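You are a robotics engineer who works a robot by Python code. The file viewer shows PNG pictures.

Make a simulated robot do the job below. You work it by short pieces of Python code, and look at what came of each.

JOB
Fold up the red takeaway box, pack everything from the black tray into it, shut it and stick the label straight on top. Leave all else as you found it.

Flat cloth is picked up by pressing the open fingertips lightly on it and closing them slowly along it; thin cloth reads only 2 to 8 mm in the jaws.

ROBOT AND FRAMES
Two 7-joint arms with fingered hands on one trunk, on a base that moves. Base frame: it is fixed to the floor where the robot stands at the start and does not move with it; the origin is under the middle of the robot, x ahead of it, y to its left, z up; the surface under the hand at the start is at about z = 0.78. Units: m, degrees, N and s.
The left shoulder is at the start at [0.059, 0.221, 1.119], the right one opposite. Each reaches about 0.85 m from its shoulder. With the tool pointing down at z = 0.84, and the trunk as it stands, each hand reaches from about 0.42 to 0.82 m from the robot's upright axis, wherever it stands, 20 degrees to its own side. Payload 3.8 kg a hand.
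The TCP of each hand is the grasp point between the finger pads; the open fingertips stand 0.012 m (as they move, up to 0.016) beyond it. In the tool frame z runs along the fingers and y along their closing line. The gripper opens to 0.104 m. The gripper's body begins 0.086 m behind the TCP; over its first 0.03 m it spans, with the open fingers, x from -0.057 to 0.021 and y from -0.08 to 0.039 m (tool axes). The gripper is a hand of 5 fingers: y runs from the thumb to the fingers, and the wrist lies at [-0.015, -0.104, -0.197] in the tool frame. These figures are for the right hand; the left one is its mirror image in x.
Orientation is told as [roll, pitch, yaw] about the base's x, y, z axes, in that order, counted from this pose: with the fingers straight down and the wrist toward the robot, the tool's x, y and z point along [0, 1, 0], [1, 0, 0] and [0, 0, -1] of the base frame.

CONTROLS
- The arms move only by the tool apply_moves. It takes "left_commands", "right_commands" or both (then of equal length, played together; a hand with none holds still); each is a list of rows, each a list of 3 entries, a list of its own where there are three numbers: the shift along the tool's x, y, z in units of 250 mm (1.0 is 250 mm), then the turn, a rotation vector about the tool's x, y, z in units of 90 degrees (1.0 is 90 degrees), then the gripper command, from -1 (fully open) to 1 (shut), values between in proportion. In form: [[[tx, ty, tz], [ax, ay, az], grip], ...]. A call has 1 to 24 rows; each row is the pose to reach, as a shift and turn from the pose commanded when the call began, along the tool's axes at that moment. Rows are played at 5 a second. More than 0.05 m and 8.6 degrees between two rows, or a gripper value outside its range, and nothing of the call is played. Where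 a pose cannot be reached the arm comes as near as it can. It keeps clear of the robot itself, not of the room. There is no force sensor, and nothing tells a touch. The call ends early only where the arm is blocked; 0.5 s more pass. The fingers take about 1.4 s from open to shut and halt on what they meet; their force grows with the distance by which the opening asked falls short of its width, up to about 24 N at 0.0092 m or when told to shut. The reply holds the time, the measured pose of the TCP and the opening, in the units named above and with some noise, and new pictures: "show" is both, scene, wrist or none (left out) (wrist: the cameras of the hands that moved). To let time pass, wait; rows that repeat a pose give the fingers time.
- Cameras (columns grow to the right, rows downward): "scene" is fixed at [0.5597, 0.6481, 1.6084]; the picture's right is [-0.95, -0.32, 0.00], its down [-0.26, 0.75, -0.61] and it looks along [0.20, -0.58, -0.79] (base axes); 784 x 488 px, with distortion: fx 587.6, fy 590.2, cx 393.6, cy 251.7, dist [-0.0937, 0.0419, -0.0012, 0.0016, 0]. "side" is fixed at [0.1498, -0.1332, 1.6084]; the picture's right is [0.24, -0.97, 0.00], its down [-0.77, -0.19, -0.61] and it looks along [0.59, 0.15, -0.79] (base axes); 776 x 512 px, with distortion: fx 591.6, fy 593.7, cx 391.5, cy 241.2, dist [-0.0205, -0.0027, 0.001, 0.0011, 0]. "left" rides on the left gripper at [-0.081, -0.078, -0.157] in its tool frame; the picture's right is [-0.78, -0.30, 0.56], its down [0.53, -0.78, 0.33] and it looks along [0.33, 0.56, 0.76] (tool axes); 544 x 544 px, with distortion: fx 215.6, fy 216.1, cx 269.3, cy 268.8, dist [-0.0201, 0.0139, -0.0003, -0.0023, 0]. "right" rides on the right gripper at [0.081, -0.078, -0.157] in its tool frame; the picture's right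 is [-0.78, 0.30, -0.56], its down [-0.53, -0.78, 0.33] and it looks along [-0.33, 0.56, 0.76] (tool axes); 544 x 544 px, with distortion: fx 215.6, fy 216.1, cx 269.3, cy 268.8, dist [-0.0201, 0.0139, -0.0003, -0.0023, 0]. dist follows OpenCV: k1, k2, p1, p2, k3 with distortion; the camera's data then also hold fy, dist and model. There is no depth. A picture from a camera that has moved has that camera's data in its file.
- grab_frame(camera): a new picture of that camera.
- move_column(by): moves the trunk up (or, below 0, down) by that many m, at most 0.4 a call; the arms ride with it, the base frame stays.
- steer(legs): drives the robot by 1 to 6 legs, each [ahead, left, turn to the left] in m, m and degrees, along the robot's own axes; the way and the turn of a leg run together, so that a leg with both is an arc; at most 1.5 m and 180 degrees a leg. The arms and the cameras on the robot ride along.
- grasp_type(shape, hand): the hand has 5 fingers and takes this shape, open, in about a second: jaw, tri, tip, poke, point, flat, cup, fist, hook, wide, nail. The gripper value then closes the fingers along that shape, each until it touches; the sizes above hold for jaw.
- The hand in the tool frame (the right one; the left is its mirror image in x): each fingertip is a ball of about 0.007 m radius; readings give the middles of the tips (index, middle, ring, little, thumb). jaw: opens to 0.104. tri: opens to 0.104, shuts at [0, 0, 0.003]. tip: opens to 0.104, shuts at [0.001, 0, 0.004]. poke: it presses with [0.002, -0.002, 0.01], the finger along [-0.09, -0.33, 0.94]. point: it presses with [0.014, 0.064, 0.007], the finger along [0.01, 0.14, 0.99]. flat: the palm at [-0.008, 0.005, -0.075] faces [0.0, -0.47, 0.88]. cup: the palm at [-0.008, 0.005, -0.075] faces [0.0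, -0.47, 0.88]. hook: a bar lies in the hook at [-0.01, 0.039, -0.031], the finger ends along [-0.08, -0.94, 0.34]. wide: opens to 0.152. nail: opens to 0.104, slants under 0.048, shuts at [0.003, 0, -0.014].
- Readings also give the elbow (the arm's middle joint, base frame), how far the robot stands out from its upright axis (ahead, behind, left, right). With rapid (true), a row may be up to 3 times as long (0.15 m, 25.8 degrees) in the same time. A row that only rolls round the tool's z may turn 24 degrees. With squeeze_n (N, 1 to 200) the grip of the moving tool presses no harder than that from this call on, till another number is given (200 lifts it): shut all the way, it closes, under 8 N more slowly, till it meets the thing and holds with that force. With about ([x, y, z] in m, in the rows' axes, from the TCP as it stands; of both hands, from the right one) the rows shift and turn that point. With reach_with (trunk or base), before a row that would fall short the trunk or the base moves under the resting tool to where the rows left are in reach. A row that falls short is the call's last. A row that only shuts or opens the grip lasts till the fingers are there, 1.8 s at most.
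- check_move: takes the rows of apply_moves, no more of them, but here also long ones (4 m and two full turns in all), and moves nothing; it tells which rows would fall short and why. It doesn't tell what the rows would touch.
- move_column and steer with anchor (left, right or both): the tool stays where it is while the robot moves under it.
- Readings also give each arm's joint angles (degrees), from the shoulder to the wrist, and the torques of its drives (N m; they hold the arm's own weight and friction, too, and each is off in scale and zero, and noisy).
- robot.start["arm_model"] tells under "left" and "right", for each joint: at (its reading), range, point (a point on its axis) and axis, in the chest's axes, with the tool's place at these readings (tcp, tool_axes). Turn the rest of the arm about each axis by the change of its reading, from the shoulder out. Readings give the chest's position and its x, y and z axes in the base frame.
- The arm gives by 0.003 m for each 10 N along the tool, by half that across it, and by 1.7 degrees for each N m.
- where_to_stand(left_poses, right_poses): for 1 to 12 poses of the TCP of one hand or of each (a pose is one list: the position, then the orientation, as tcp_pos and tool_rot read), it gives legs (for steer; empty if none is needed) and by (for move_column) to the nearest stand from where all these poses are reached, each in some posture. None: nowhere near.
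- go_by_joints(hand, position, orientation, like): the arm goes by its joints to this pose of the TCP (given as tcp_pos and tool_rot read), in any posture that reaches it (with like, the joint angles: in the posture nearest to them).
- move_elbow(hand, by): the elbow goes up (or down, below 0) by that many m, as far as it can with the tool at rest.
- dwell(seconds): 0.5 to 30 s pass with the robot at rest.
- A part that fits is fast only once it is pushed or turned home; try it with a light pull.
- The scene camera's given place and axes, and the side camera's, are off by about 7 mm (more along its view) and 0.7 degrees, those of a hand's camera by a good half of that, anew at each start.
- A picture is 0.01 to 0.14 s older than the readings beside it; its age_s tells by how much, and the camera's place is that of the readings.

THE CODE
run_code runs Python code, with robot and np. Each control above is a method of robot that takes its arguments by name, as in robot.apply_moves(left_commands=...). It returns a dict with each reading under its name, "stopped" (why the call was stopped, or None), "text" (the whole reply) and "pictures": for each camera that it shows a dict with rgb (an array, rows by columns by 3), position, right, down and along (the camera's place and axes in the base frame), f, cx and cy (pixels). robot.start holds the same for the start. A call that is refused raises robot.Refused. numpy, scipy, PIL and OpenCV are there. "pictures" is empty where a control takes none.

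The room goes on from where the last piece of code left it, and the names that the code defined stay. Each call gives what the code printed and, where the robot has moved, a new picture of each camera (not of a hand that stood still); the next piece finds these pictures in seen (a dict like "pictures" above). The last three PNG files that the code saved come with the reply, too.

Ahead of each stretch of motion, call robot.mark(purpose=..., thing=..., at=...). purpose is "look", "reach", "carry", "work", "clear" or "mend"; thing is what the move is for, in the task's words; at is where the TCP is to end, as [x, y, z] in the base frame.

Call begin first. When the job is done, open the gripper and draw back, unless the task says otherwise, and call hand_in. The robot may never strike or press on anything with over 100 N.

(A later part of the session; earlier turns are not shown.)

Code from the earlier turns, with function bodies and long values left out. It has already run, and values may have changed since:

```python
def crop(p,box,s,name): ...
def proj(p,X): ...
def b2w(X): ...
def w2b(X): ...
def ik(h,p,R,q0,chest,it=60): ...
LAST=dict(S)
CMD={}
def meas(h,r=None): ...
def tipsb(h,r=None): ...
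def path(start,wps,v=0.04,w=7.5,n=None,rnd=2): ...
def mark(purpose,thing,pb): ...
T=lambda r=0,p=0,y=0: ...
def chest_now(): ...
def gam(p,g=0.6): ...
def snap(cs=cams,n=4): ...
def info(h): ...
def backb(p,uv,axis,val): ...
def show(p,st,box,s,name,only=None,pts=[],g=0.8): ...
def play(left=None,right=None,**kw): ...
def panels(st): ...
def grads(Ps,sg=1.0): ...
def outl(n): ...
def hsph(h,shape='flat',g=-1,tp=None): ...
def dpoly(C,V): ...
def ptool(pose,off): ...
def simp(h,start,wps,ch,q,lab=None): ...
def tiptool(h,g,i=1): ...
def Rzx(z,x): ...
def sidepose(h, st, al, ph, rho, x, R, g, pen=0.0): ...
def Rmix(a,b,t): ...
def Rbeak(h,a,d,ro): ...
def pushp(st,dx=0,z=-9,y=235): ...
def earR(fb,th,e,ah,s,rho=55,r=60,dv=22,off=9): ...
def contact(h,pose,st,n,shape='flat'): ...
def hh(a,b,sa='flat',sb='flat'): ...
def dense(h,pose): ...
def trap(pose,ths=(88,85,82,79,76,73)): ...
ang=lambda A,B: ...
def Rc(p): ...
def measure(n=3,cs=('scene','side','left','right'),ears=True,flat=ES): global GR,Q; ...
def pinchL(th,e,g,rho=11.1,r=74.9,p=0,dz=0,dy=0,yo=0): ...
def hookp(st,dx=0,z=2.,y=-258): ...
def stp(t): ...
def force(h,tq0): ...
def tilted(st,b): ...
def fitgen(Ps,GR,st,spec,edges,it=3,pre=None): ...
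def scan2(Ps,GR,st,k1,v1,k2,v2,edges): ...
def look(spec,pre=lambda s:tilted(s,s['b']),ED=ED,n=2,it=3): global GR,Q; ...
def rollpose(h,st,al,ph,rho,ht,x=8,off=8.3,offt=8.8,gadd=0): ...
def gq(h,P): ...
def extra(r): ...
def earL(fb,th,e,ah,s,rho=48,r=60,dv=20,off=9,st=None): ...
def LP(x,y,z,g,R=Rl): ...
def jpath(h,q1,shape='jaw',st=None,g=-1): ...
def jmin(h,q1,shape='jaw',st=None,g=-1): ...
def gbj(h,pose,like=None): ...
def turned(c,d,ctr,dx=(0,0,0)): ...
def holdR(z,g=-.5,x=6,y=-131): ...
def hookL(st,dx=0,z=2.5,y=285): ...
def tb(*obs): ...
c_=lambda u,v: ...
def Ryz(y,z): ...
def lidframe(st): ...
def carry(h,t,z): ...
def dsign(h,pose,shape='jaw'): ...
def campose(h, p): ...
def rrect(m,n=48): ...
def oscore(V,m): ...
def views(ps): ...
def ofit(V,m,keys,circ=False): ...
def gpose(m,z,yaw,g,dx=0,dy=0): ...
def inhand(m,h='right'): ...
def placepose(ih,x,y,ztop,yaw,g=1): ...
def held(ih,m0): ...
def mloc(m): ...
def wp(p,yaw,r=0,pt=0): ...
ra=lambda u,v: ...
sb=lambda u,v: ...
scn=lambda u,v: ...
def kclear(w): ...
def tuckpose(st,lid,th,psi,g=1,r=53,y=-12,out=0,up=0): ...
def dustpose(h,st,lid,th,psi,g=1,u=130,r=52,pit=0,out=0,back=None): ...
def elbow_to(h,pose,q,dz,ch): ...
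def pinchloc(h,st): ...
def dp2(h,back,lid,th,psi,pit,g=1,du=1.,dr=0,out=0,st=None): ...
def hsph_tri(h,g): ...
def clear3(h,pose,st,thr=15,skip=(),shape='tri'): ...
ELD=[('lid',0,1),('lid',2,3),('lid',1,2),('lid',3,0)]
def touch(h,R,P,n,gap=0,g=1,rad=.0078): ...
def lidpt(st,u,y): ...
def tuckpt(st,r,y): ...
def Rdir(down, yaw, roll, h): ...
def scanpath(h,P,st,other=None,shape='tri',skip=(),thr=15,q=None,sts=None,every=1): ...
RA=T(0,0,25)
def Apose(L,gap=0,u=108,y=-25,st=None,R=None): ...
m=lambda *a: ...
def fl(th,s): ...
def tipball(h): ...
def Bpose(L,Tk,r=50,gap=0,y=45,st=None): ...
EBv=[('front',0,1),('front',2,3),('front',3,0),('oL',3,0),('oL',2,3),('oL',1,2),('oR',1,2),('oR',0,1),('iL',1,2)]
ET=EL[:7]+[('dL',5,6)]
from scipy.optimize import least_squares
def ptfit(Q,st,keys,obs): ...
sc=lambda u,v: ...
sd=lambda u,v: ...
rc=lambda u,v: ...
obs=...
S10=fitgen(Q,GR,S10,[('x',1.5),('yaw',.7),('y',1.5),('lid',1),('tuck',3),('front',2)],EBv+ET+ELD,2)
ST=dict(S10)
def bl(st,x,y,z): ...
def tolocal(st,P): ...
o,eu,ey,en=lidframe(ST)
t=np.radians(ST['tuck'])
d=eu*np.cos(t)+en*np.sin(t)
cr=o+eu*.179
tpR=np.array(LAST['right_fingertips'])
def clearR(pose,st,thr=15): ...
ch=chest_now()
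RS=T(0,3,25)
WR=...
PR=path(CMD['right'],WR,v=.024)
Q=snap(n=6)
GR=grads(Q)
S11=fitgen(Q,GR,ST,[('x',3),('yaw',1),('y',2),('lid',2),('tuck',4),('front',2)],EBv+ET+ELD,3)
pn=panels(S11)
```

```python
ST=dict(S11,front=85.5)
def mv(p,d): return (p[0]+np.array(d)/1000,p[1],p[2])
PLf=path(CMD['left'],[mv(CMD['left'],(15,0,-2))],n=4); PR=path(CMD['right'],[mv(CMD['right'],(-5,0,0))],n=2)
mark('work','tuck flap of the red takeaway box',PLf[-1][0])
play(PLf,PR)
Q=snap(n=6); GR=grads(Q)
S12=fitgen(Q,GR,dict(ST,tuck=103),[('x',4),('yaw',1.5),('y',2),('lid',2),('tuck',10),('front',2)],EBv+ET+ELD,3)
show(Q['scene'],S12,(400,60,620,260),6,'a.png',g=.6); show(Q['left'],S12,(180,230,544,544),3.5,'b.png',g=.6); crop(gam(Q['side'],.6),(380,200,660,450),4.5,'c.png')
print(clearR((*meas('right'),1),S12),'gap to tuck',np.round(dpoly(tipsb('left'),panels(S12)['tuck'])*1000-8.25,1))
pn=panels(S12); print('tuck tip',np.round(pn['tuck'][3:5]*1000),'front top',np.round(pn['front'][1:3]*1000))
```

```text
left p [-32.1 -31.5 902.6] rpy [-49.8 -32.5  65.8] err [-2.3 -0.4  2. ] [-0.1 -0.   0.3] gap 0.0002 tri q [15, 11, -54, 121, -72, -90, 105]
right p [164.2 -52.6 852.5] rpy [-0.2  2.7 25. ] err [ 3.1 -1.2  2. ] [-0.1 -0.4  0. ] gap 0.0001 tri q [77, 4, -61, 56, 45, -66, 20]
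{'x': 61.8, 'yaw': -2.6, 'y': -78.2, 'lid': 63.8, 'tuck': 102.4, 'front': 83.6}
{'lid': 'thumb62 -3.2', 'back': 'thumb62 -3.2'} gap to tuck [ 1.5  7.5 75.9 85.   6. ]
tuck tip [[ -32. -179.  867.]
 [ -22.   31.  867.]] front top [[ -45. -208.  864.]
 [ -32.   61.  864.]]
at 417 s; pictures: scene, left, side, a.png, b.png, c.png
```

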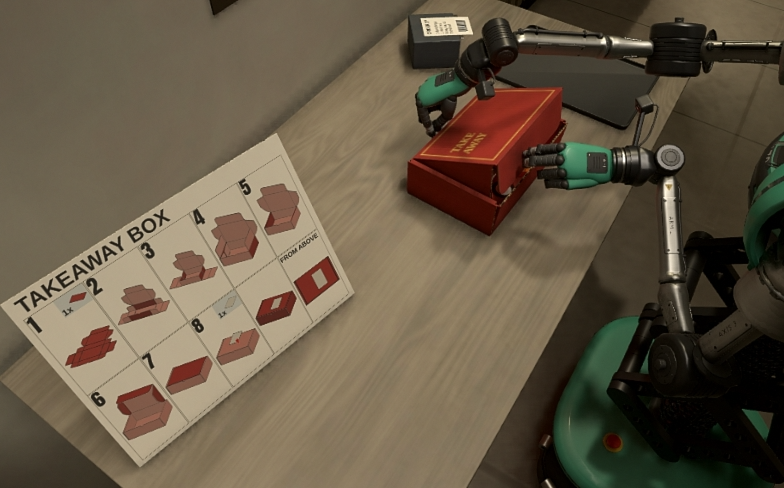

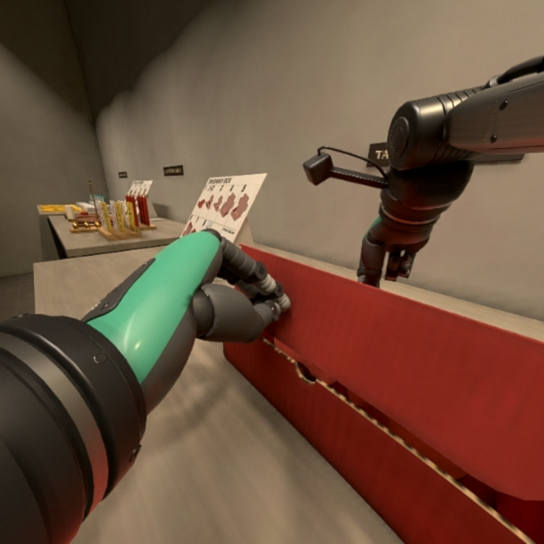

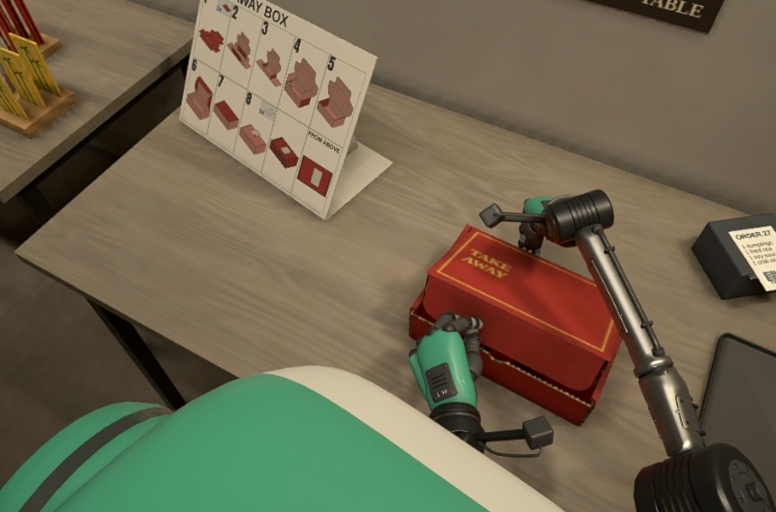

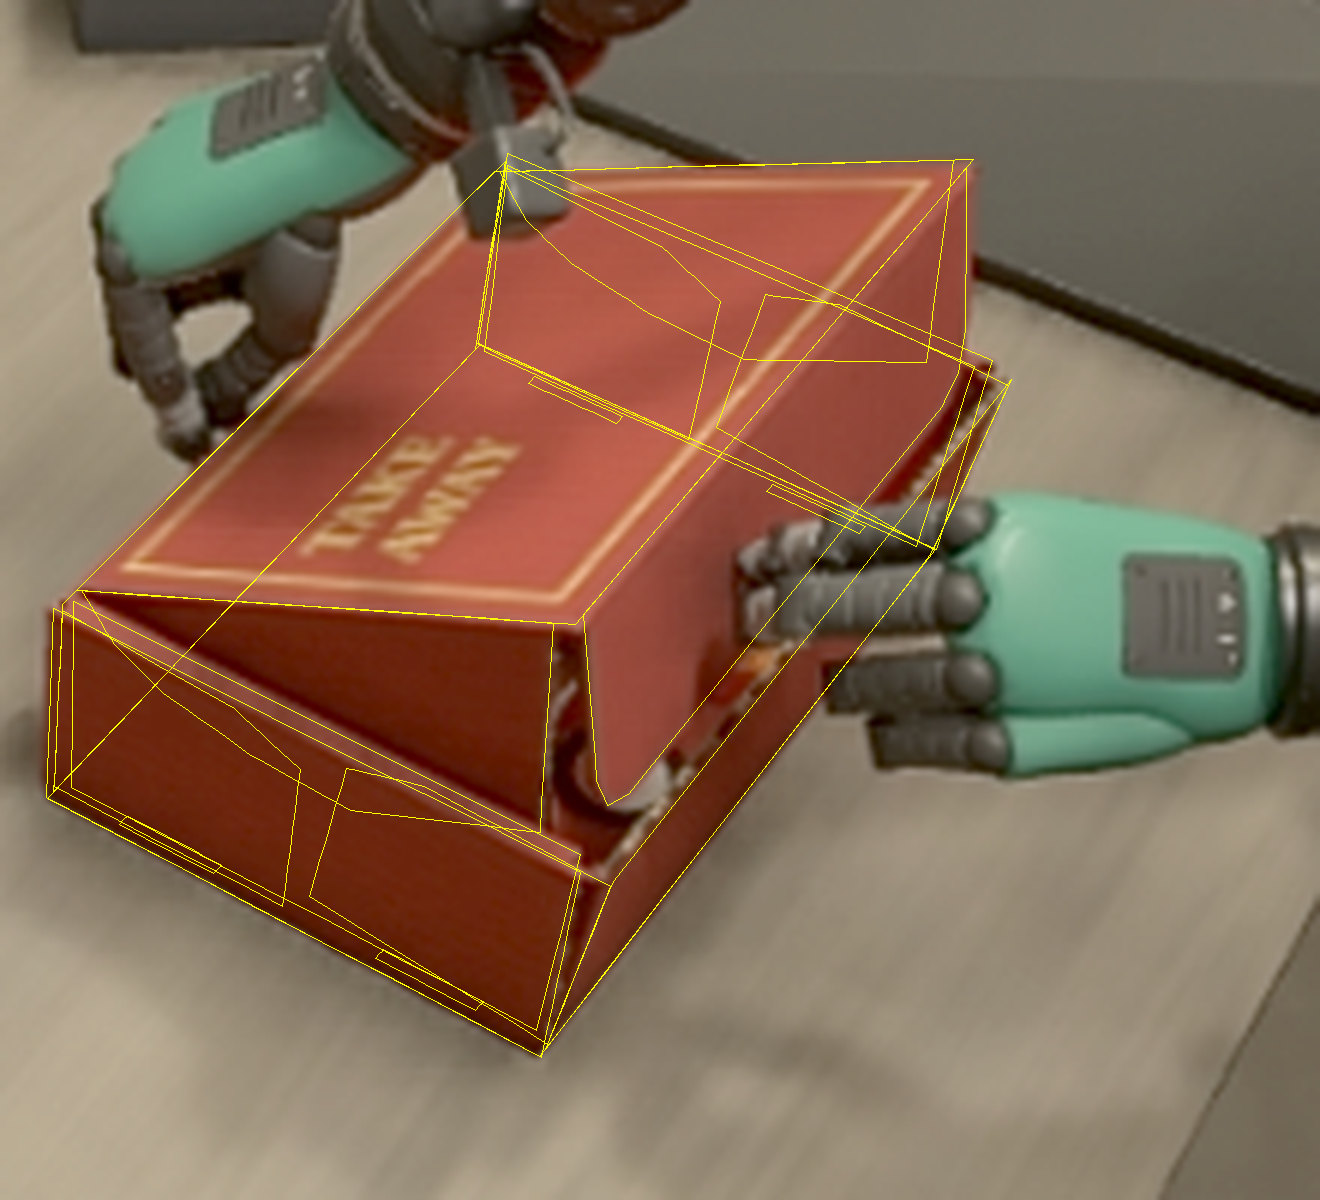

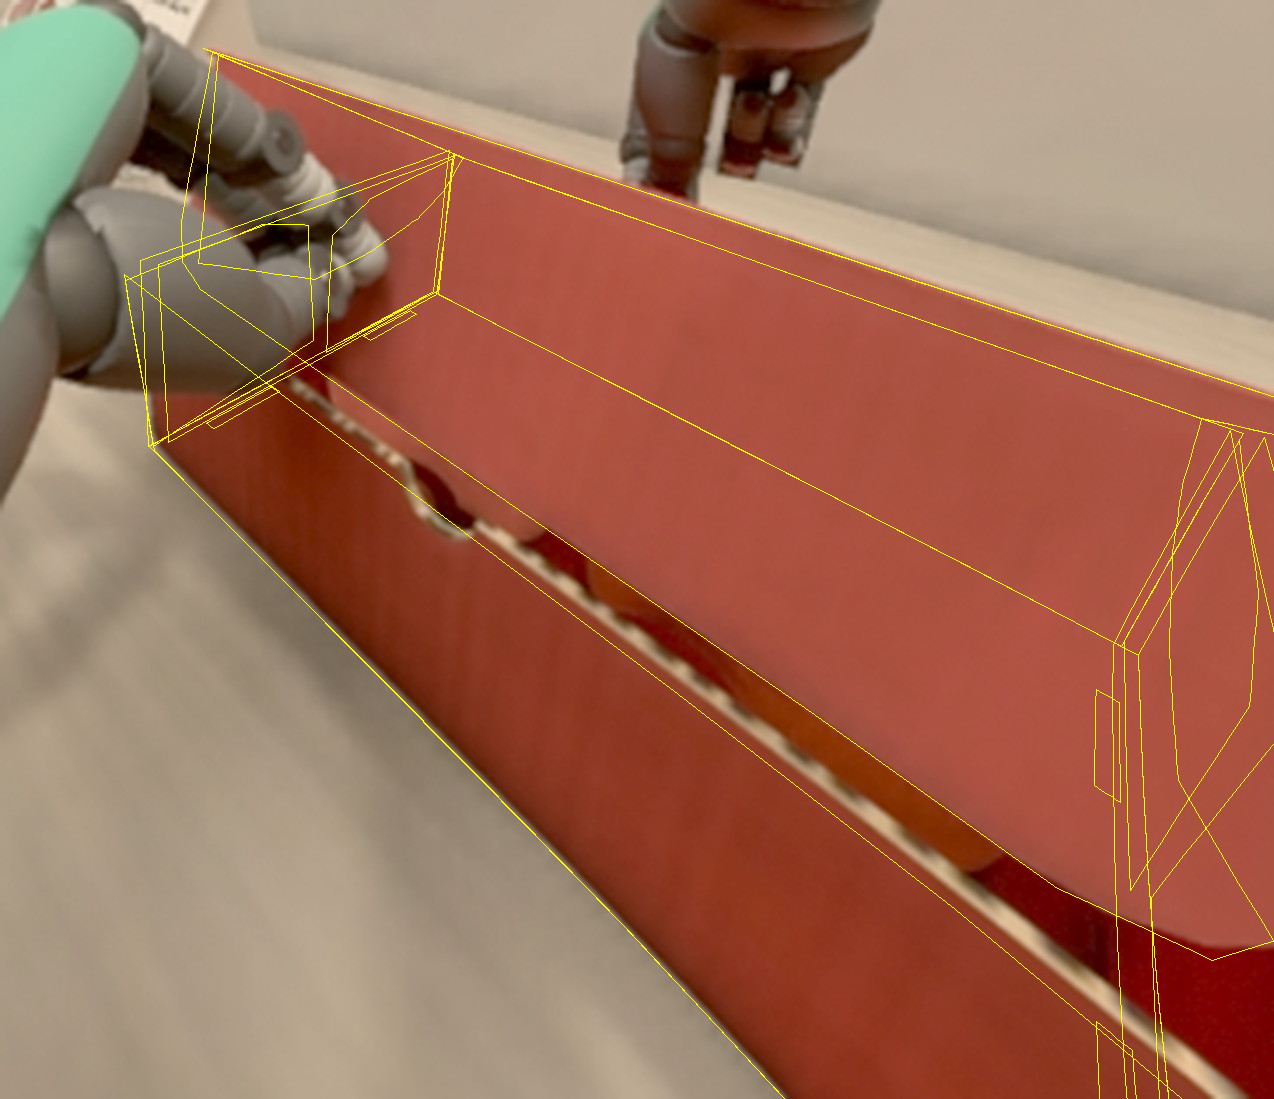

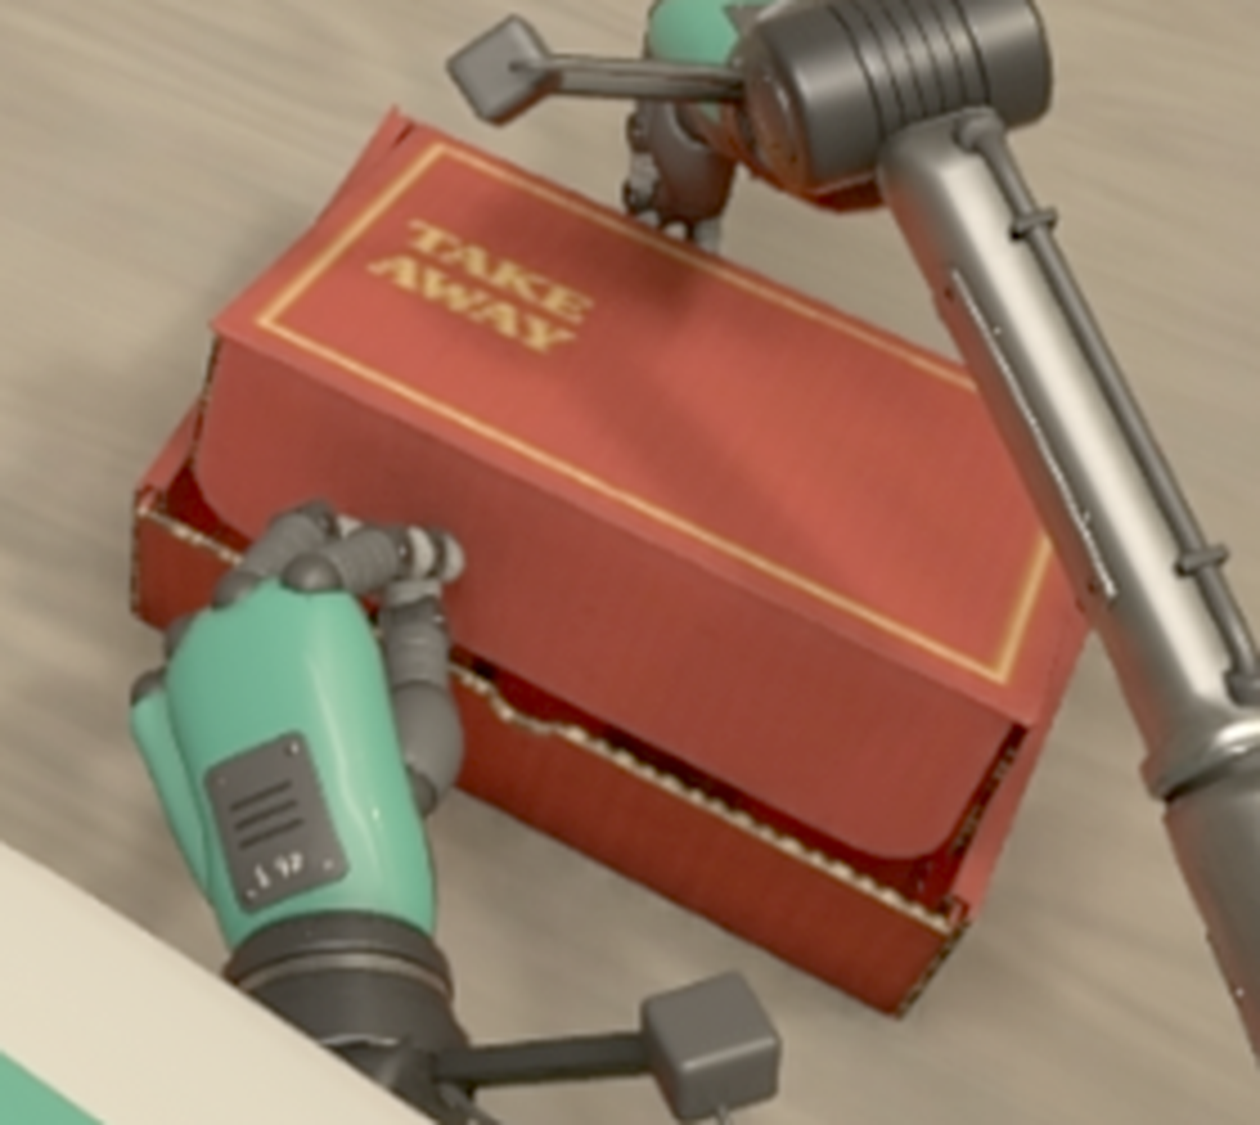

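```python
ST=dict(S12,front=86)
PLf=path(CMD['left'],[mv(CMD['left'],(-2,0,-18))],n=4)
print(clear3('left',PLf[-1],dict(ST,lid=70,tuck=101),20))
mark('work','tuck flap of the red takeaway box',PLf[-1][0])
play(PLf)
Q=snap(n=4); GR=grads(Q)
ET2=[('tuck',0,1),('tuck',6,7),('dL',5,6)]
S13=fitgen(Q,GR,dict(ST,lid=67.5),[('lid',5),('x',3),('yaw',1),('y',2),('tuck',6),('front',2)],EBv+ET2+ELD,3)
show(Q['scene'],S13,(400,60,620,260),6,'a.png',g=.6); crop(gam(Q['left'],.6),(180,230,544,544),3.5,'b.png'); crop(gam(Q['side'],.6),(380,200,660,450),4.5,'c.png')
pn=panels(S13); print('tuck tip',np.round(pn['tuck'][3:5]*1000),'front top',np.round(pn['front'][1:3]*1000)); info('left')
```

```text
{'front': 'thumb 4', 'lid': 'index 16', 'tuck': 'index -5'}
left p [-33.8 -33.8 885.1] rpy [-49.7 -32.8  65.6] err [-2.  -2.8  2.5] [ 0.2 -0.1  0.2] gap 0.0002 tri q [14, 12, -55, 119, -72, -90, 109]
right p [164.2 -52.3 852.4] rpy [-0.2  2.8 25. ] err [ 3.2 -1.   1.9] [-0.1 -0.3  0. ] gap 0.0001 tri q [77, 4, -61, 56, 45, -66, 20]
{'lid': 64.6, 'x': 61.1, 'yaw': -2.8, 'y': -78.3, 'tuck': 106.3, 'front': 84.8}
tuck tip [[ -28. -179.  864.]
 [ -17.   31.  864.]] front top [[ -44. -208.  864.]
 [ -31.   61.  864.]]
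left tips_tool [[-9.8, 1.1, 2.7], [9.4, 1.5, 2.1], [25.7, -4.2, -64.5], [36.8, -5.6, -70.5], [-0.3, 1.1, 0.8]] 
   tips [[-27.1, -39.3, 890.5], [-35.5, -26.6, 878.7], [-100.1, -20.8, 901.4], [-110.3, -14.7, 896.8], [-32.6, -33.2, 885.5]] 
   tq [5.31, -2.43, 2.12, 4.73, -0.63, 0.53, -0.13]
at 425 s; pictures: scene, left, side, a.png, b.png, c.png
```

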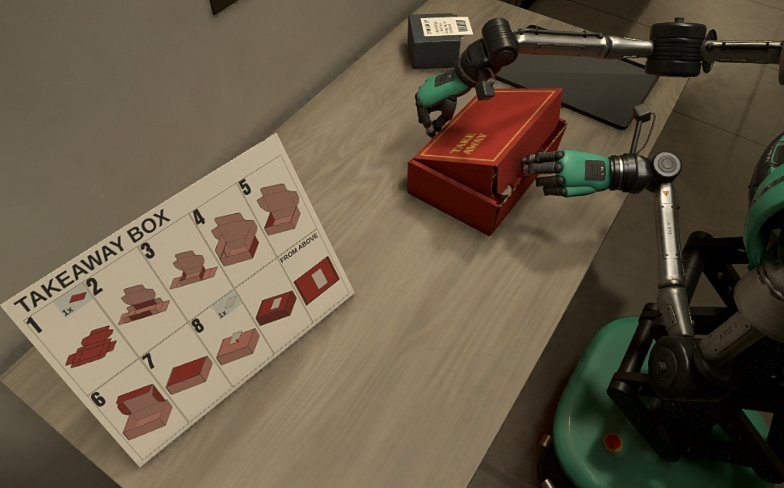

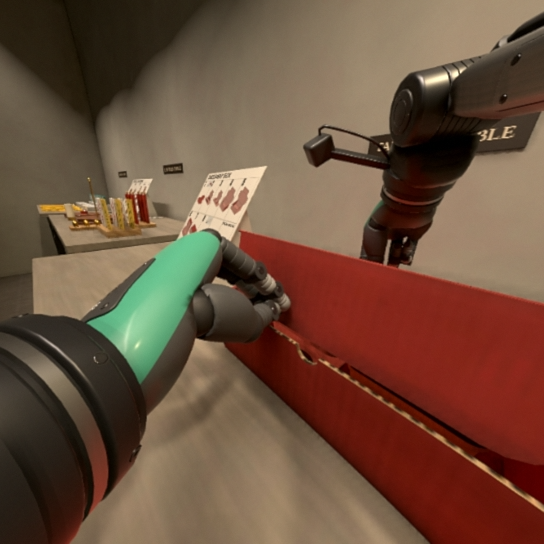

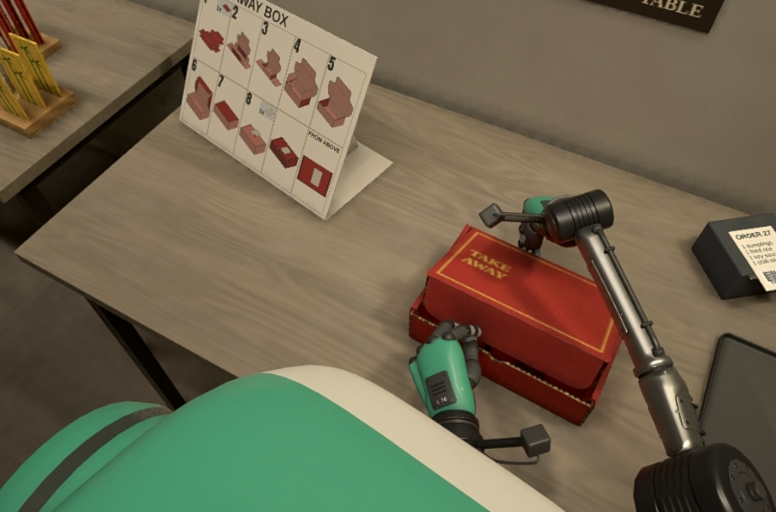

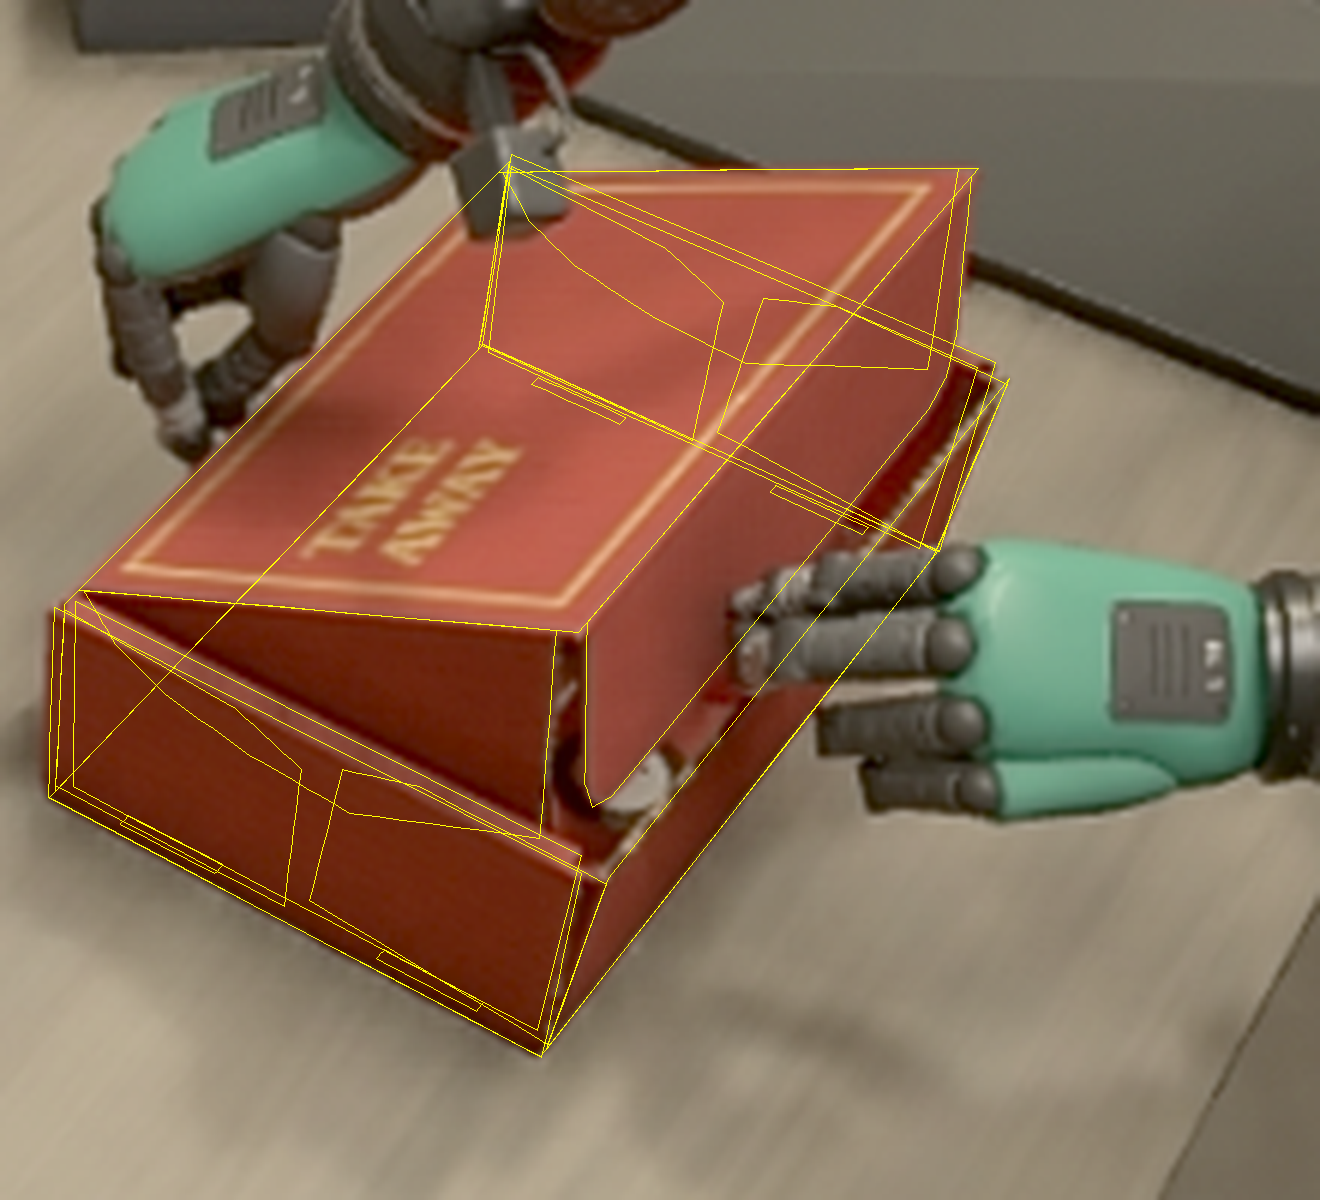

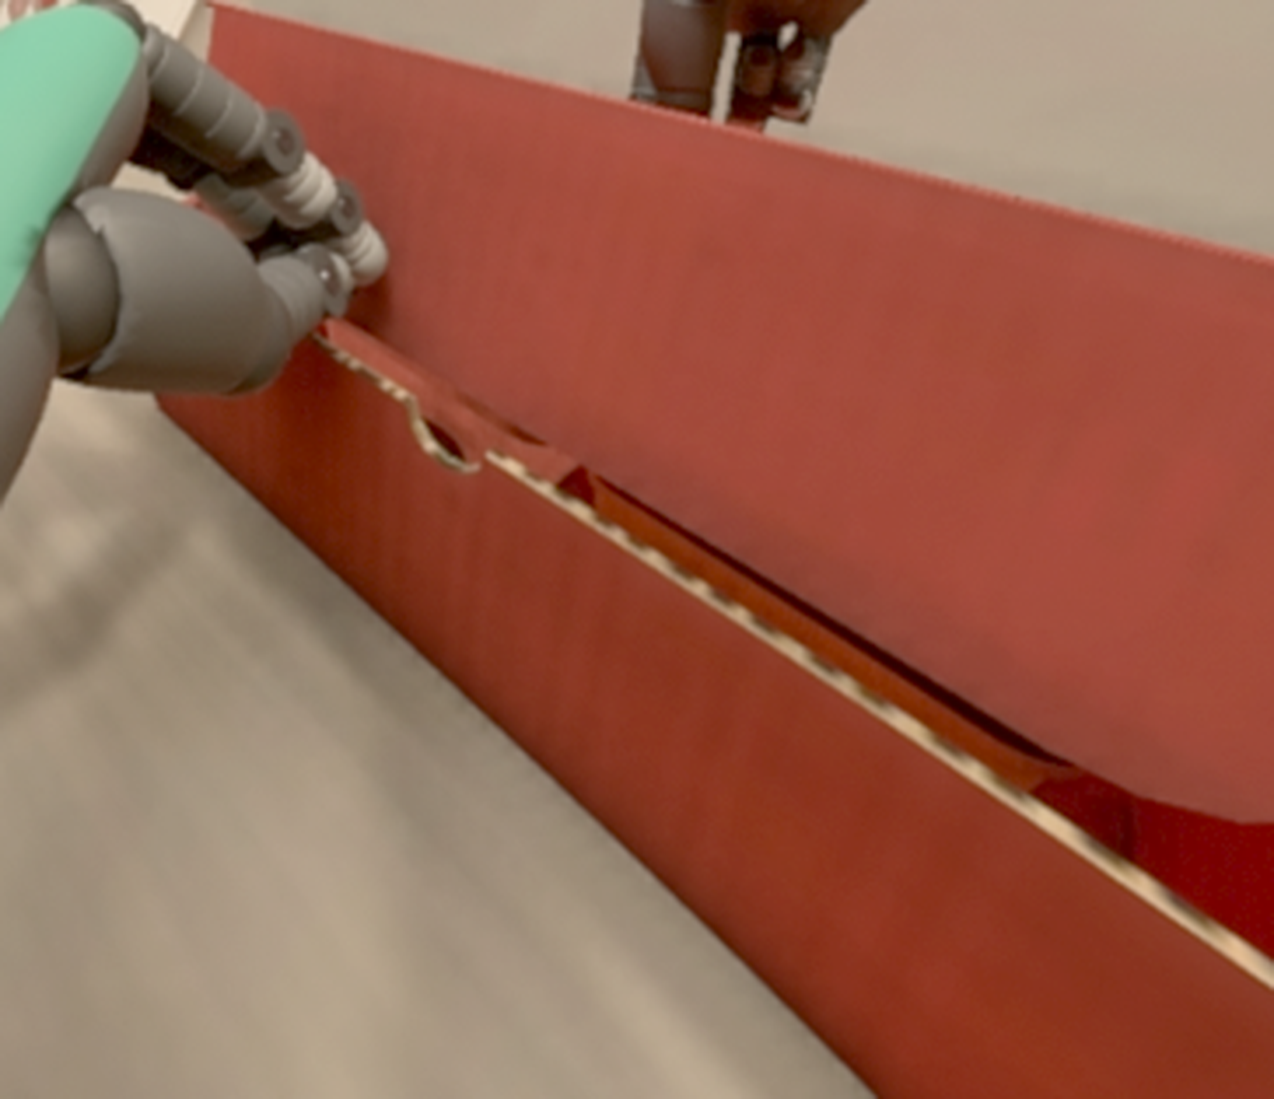

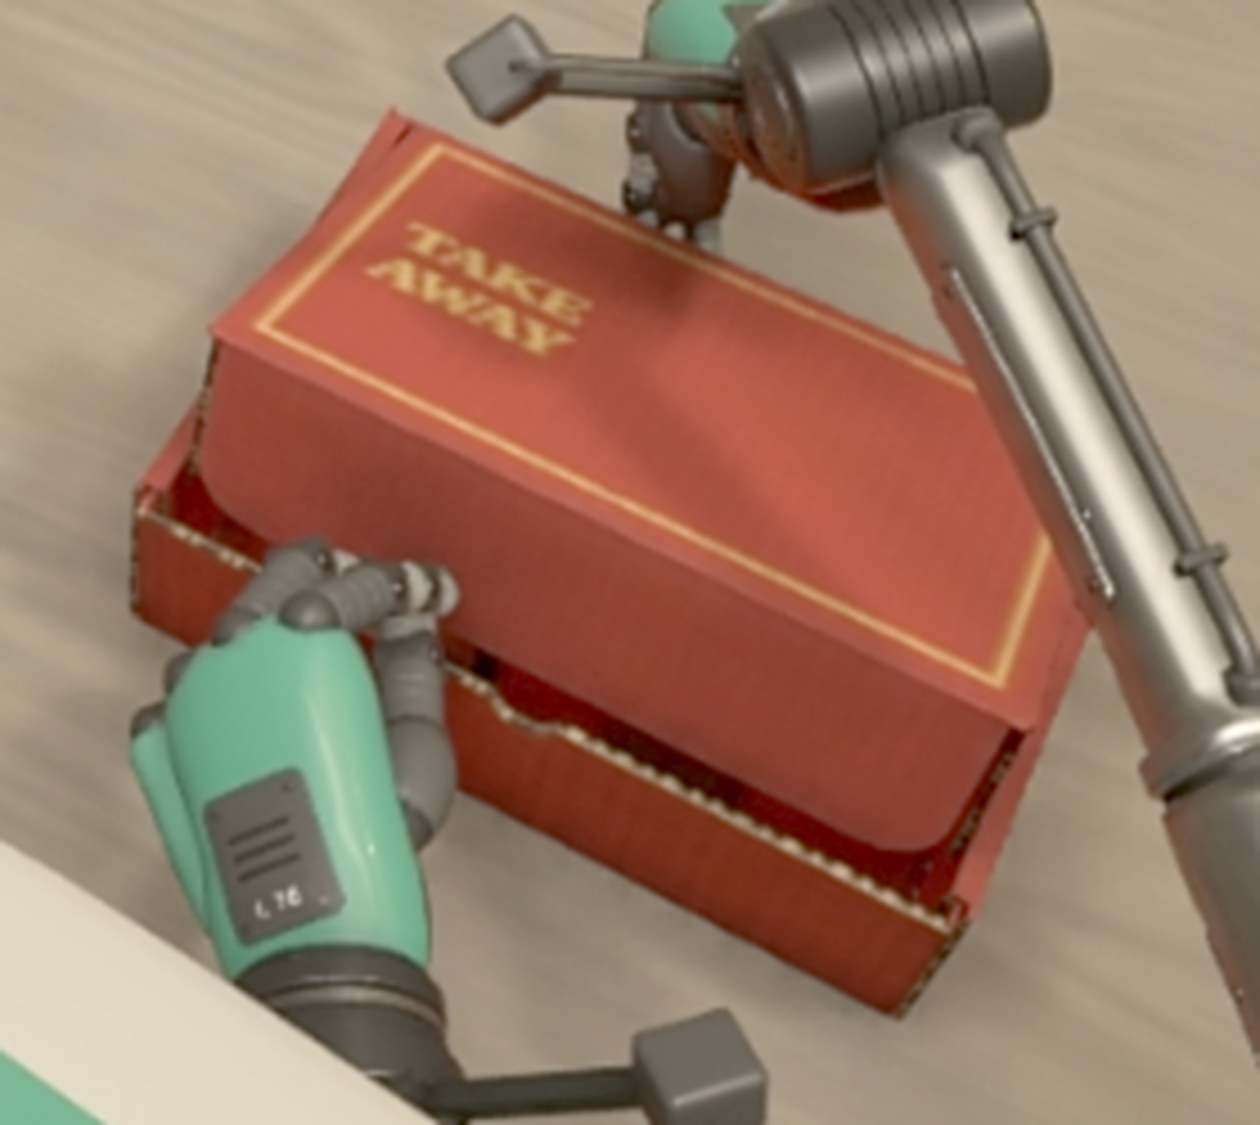

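```python
lc=lambda u,v: np.array([180+u/3.5-.5,230+v/3.5-.5])
Mi=np.linalg.inv(panels(S13)['Mbase'])
def ray_local(p,uv):
    a=backb(p,uv,2,0.80); o=w2b(p['position']); a=(Mi@np.r_[a*1000,1])[:3]; o=(Mi@np.r_[o*1000,1])[:3]; return o,a-o
for c,pts in (('left',[lc(380,380),lc(520,470),lc(800,660),lc(1200,940)]),('side',[sd(200,540),sd(600,745),sd(900,900)]),('scene',[sc(640,835),sc(700,765),sc(940,465)])):
    for uv in pts:
        o,d=ray_local(Q[c],uv); print(c,[np.round(o+d*(z-o[2])/d[2],1).tolist() for z in (81,83,85)])
print('tips local',np.round([tolocal(S13,t) for t in tipsb('left')],1))
tpL=np.array(LAST['left_fingertips'])
S_,N_=hsph('left','jaw',1,np.array([tpL[0],tpL[1],[.027,.008,0],[.042,.01,-.012],tpL[4]])); p,R=meas('left'); C=S_[:,:3]@R.T+p
for c,r,n in zip(C,S_[:,3],N_):
    l=tolocal(S13,c)
    if n in('thumb','middle') and l[0]>-135: print(n,np.round(l,1),round(r*1000,1),'bottom',round(l[2]-r*1000,1))
```

```text
left [[-94.5, 21.1, 81.0], [-96.6, 19.4, 83.0], [-98.6, 17.7, 85.0]]
left [[-94.3, -18.9, 81.0], [-96.4, -19.9, 83.0], [-98.4, -20.9, 85.0]]
left [[-95.8, -72.7, 81.0], [-97.9, -72.8, 83.0], [-99.9, -72.9, 85.0]]
left [[-97.0, -114.2, 81.0], [-99.0, -113.6, 83.0], [-101.1, -113.0, 85.0]]
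side [[-95.6, 112.2, 81.0], [-96.7, 111.7, 83.0], [-97.8, 111.2, 85.0]]
side [[-95.4, -25.0, 81.0], [-96.5, -25.1, 83.0], [-97.5, -25.2, 85.0]]
side [[-95.7, -119.7, 81.0], [-96.7, -119.5, 83.0], [-97.8, -119.4, 85.0]]
scene [[-97.1, 112.9, 81.0], [-97.7, 114.7, 83.0], [-98.4, 116.5, 85.0]]
scene [[-98.0, 77.9, 81.0], [-98.6, 79.8, 83.0], [-99.2, 81.7, 85.0]]
scene [[-97.8, -84.3, 81.0], [-98.4, -82.0, 83.0], [-99.0, -79.7, 85.0]]
tips local [[ -90.    34.6  109. ]
 [ -99.    46.8   97.2]
 [-163.9   49.5  119.9]
 [-174.3   55.   115.3]
 [ -95.8   40.4  104. ]]
middle [-134.6   67.3  144.3] 10.2 bottom 134.1
middle [-126.2   68.3  140.9] 9.8 bottom 131.1
middle [-117.9   69.3  137.6] 9.4 bottom 128.2
middle [-109.6   70.2  134.3] 9.0 bottom 125.3
middle [-109.6   70.2  134.3] 9.0 bottom 125.3
middle [-107.8   65.9  129.9] 8.7 bottom 121.2
middle [-106.    61.5  125.5] 8.4 bottom 117.1
middle [-104.2   57.1  121.1] 8.1 bottom 113.0
middle [-102.4   52.8  116.7] 7.9 bottom 108.9
middle [-100.6   48.4  112.4] 7.6 bottom 104.8
middle [-98.8  44.1 108. ] 7.3 bottom 100.7
middle [-97.   39.7 103.6] 7.0 bottom 96.6
thumb [-132.    22.7  113.4] 10.1 bottom 103.3
thumb [-123.2   26.9  110.9] 9.4 bottom 101.5
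thumb [-114.5   31.2  108.5] 8.8 bottom 99.7
thumb [-105.7   35.5  106. ] 8.1 bottom 97.9
thumb [-97.   39.7 103.6] 7.5 bottom 96.1
at 425 s; pictures: none, as the robot has not moved
```

```python
ST=dict(S13,front=86)
b1=mv(CMD['left'],(0.5,0,-10.5))
WR=[(bl(ST,118,28,92),RS,1),(bl(ST,92,20,120),RS,1),(bl(ST,10,2,150),RA,1),Apose(64.6,3,118,-5)]
PR=path(CMD['right'],WR,v=.028)
for p in PR: print(np.round(p[0]*1000),clearR(p,ST,30),hh(b1,p,'jaw','jaw'))
mark('work','front wall of the red takeaway box',b1[0])
play(path(CMD['left'],[b1],n=3)); info('left')
print('tips local',np.round([tolocal(ST,t) for t in tipsb('left')],1))
Q=snap(n=2)
crop(gam(Q['scene'],.6),(470,120,600,230),9,'a.png'); crop(gam(Q['left'],.6),(210,260,360,410),7,'b.png')
```

```text
[175. -56. 870.] {'lid': 'thumb64 14.2', 'back': 'thumb64 14.2'} 144
[164. -60. 891.] {'lid': 'thumb64 20.1', 'back': 'thumb64 20.1'} 153
[143. -65. 904.] {'lid': 'thumb64 23.1'} 147
[121. -68. 914.] {'lid': 'thumb64 22.6'} 131
[ 98. -72. 922.] {'lid': 'thumb64 20.4'} 115
[ 74. -77. 929.] {'lid': 'thumb64 17.1'} 100
[ 51. -83. 930.] {'lid': 'thumb64 8.1'} 86
left p [-34.  -32.8 876.6] rpy [-49.8 -32.9  65.5] err [-2.7 -1.7  4.5] [ 0.2 -0.2  0. ] gap 0.0002 tri q [14, 12, -55, 118, -72, -90, 110]
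right p [163.8 -52.2 852.5] rpy [-0.2  2.7 25. ] err [ 2.7 -0.8  2. ] [-0.1 -0.4  0. ] gap 0.0001 tri q [77, 4, -61, 56, 45, -66, 20]
left tips_tool [[-9.2, 0.8, 3.9], [10.3, 0.9, 2.2], [25.4, -5.2, -66.1], [36.4, -6.1, -69.6], [-0.3, 1.1, 0.8]] 
   tips [[-26.6, -38.1, 880.8], [-36.1, -25.4, 869.3], [-101.9, -20.5, 893.3], [-109.7, -14.1, 887.7], [-32.8, -32.1, 877.0]] 
   tq [3.81, -1.87, 1.85, 2.43, 0.32, -0.33, -0.31]
tips local [[ -89.6   35.9   99.3]
 [ -99.7   48.    87.8]
 [-165.6   49.7  111.8]
 [-173.8   55.7  106.2]
 [ -96.1   41.5   95.5]]
at 430 s; pictures: scene, left, side, a.png, b.png
```

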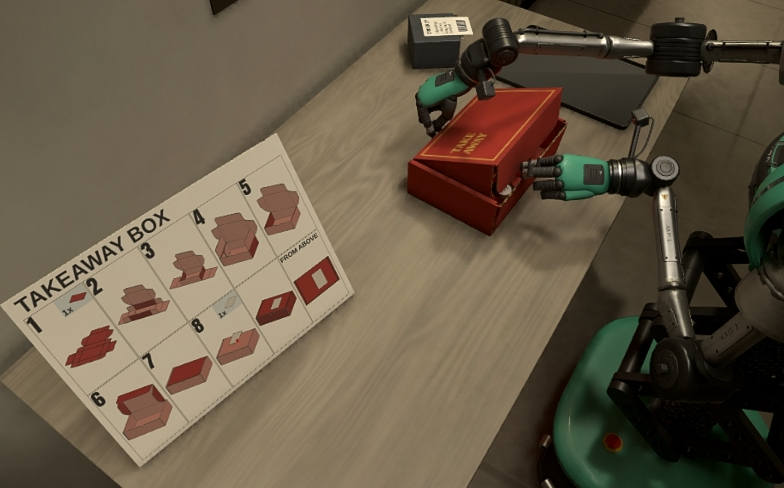

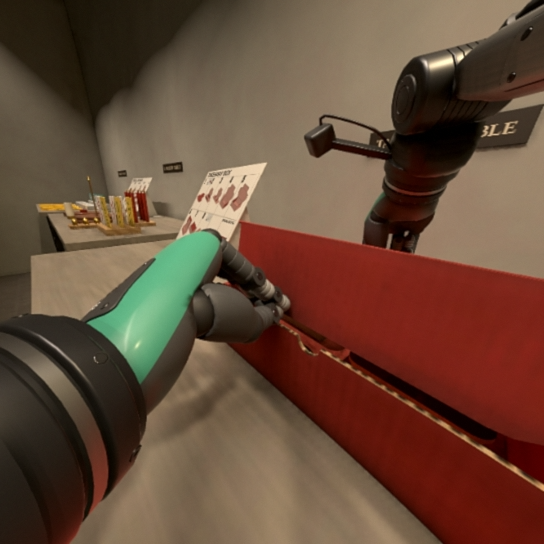

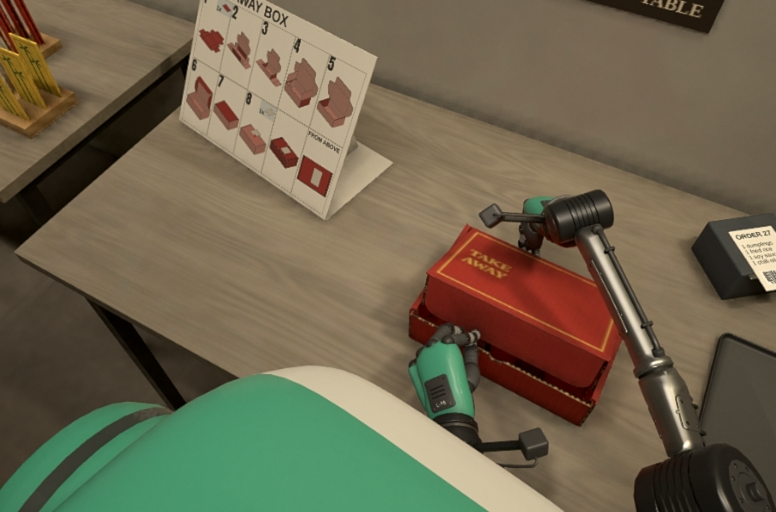

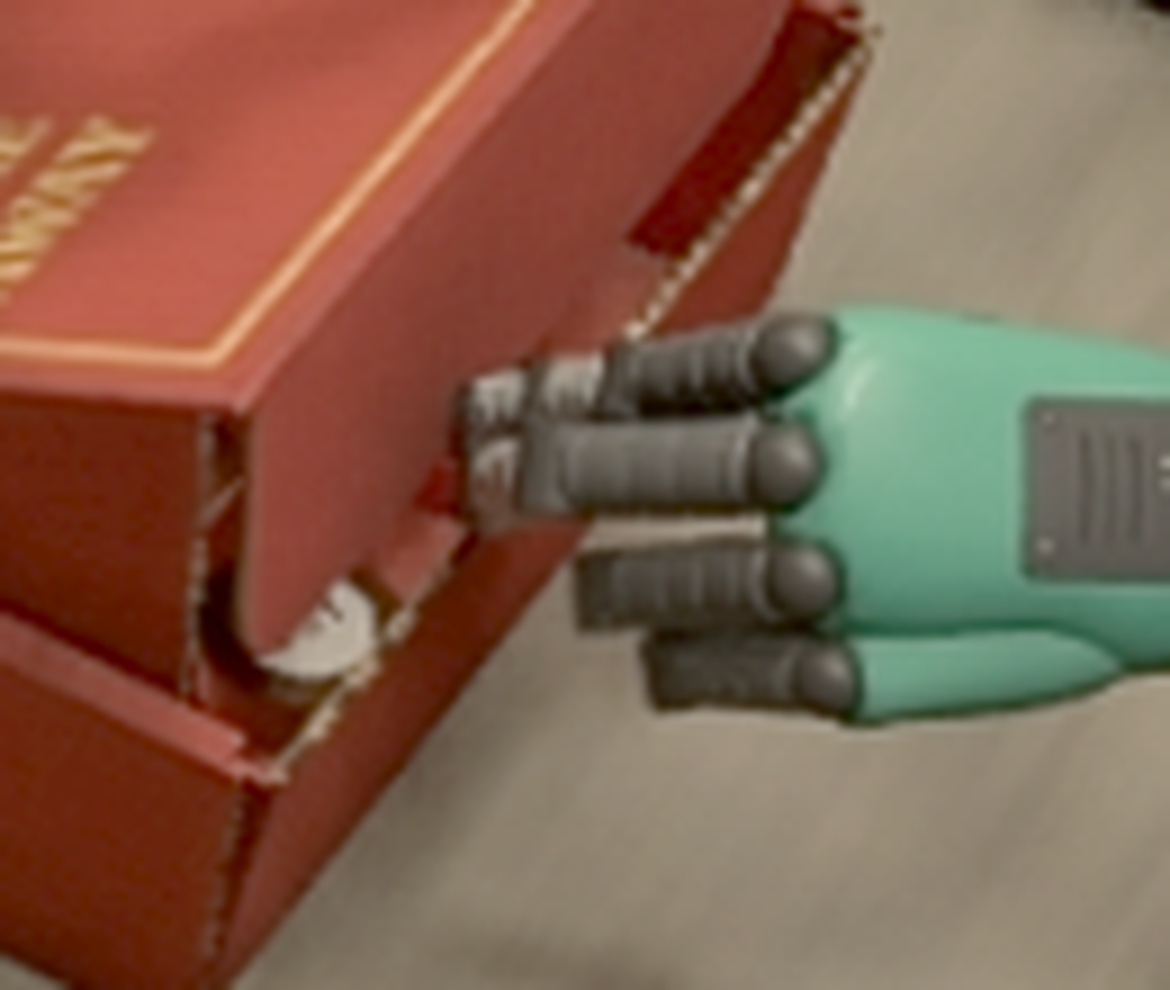

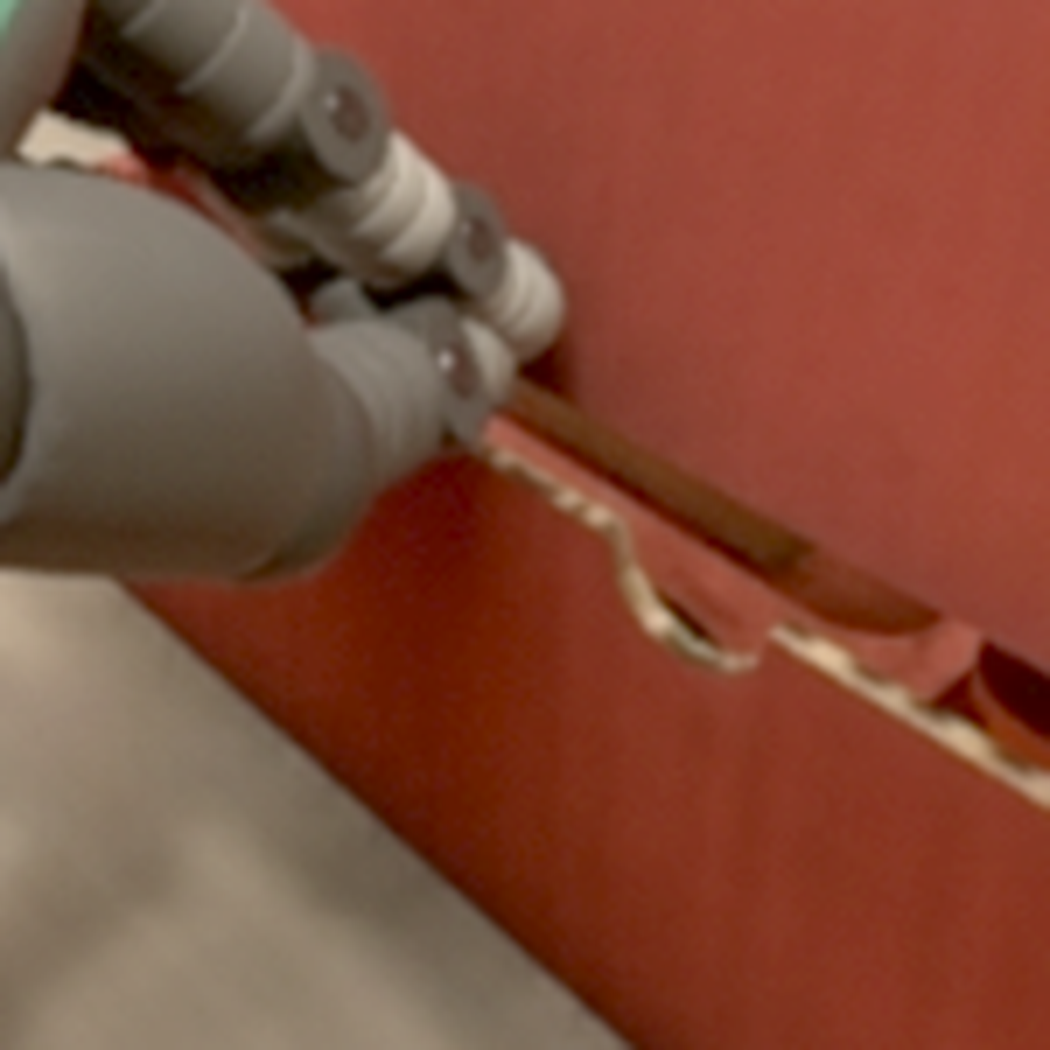

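```python
mark('reach','lid of the red takeaway box',PR[-1][0])
play(right=PR)
Q=snap(n=3); GR=grads(Q)
S14=fitgen(Q,GR,dict(ST),[('x',5),('lid',2),('yaw',1.5),('y',2),('tuck',6)],EBv+ET2+ELD,2)
show(Q['scene'],S14,(400,60,620,260),6,'a.png',g=.6); crop(gam(Q['left'],.6),(180,230,544,544),3.5,'b.png')
pn=panels(S14); print('tuck tip',np.round(pn['tuck'][3:5]*1000),'front top',np.round(pn['front'][1:3]*1000)); info('left'); info('right')
print('gap to lid',np.round(dpoly(tipsb('right'),pn['lid'])*1000-8.25,1))
```

```text
left p [-34.8 -31.8 875. ] rpy [-49.7 -32.9  65.5] err [-3.5 -0.8  2.9] [ 0.3 -0.1  0.1] gap 0.0002 tri q [14, 12, -55, 118, -72, -90, 110]
right p [ 52.4 -84.  930.7] rpy [-0.4  0.2 25.3] err [ 1.7 -0.8  1. ] [-0.4  0.   0.3] gap 0.0001 tri q [73, 23, -57, 99, 45, -84, 35]
{'x': 60.7, 'lid': 64.2, 'yaw': -2.3, 'y': -78.5, 'tuck': 106.3}
tuck tip [[ -27. -180.  865.]
 [ -19.   30.  865.]] front top [[ -42. -209.  864.]
 [ -31.   60.  864.]]
left tips_tool [[-9.2, 0.8, 3.9], [8.5, 2.1, 3.1], [24.8, -6.1, -58.6], [36.3, -8.0, -64.7], [-0.1, -2.4, 2.6]] 
   tips [[-27.5, -37.1, 879.2], [-35.0, -24.7, 869.0], [-96.5, -20.7, 887.6], [-107.1, -14.7, 882.5], [-33.4, -33.7, 872.3]] 
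   tq [4.05, -2.31, 1.84, 3.54, -0.05, 0.06, -0.26]
right tips_tool [[8.5, -2.7, 2.7], [-10.5, -7.9, -3.3], [-24.9, -3.5, -64.9], [-36.8, -6.0, -70.8], [-0.3, 13.2, -4.7]] 
   tips [[46.3, -77.4, 928.0], [49.7, -96.8, 934.1], [59.9, -107.5, 995.8], [62.7, -119.2, 1001.8], [64.5, -78.6, 935.4]] 
   tq [14.64, -1.61, 6.97, 2.49, -0.49, 0.65, 0.0]
gap to lid [ 4.5 11.9 72.2 79.  18.9]
at 437 s; pictures: scene, right, side, a.png, b.png
```

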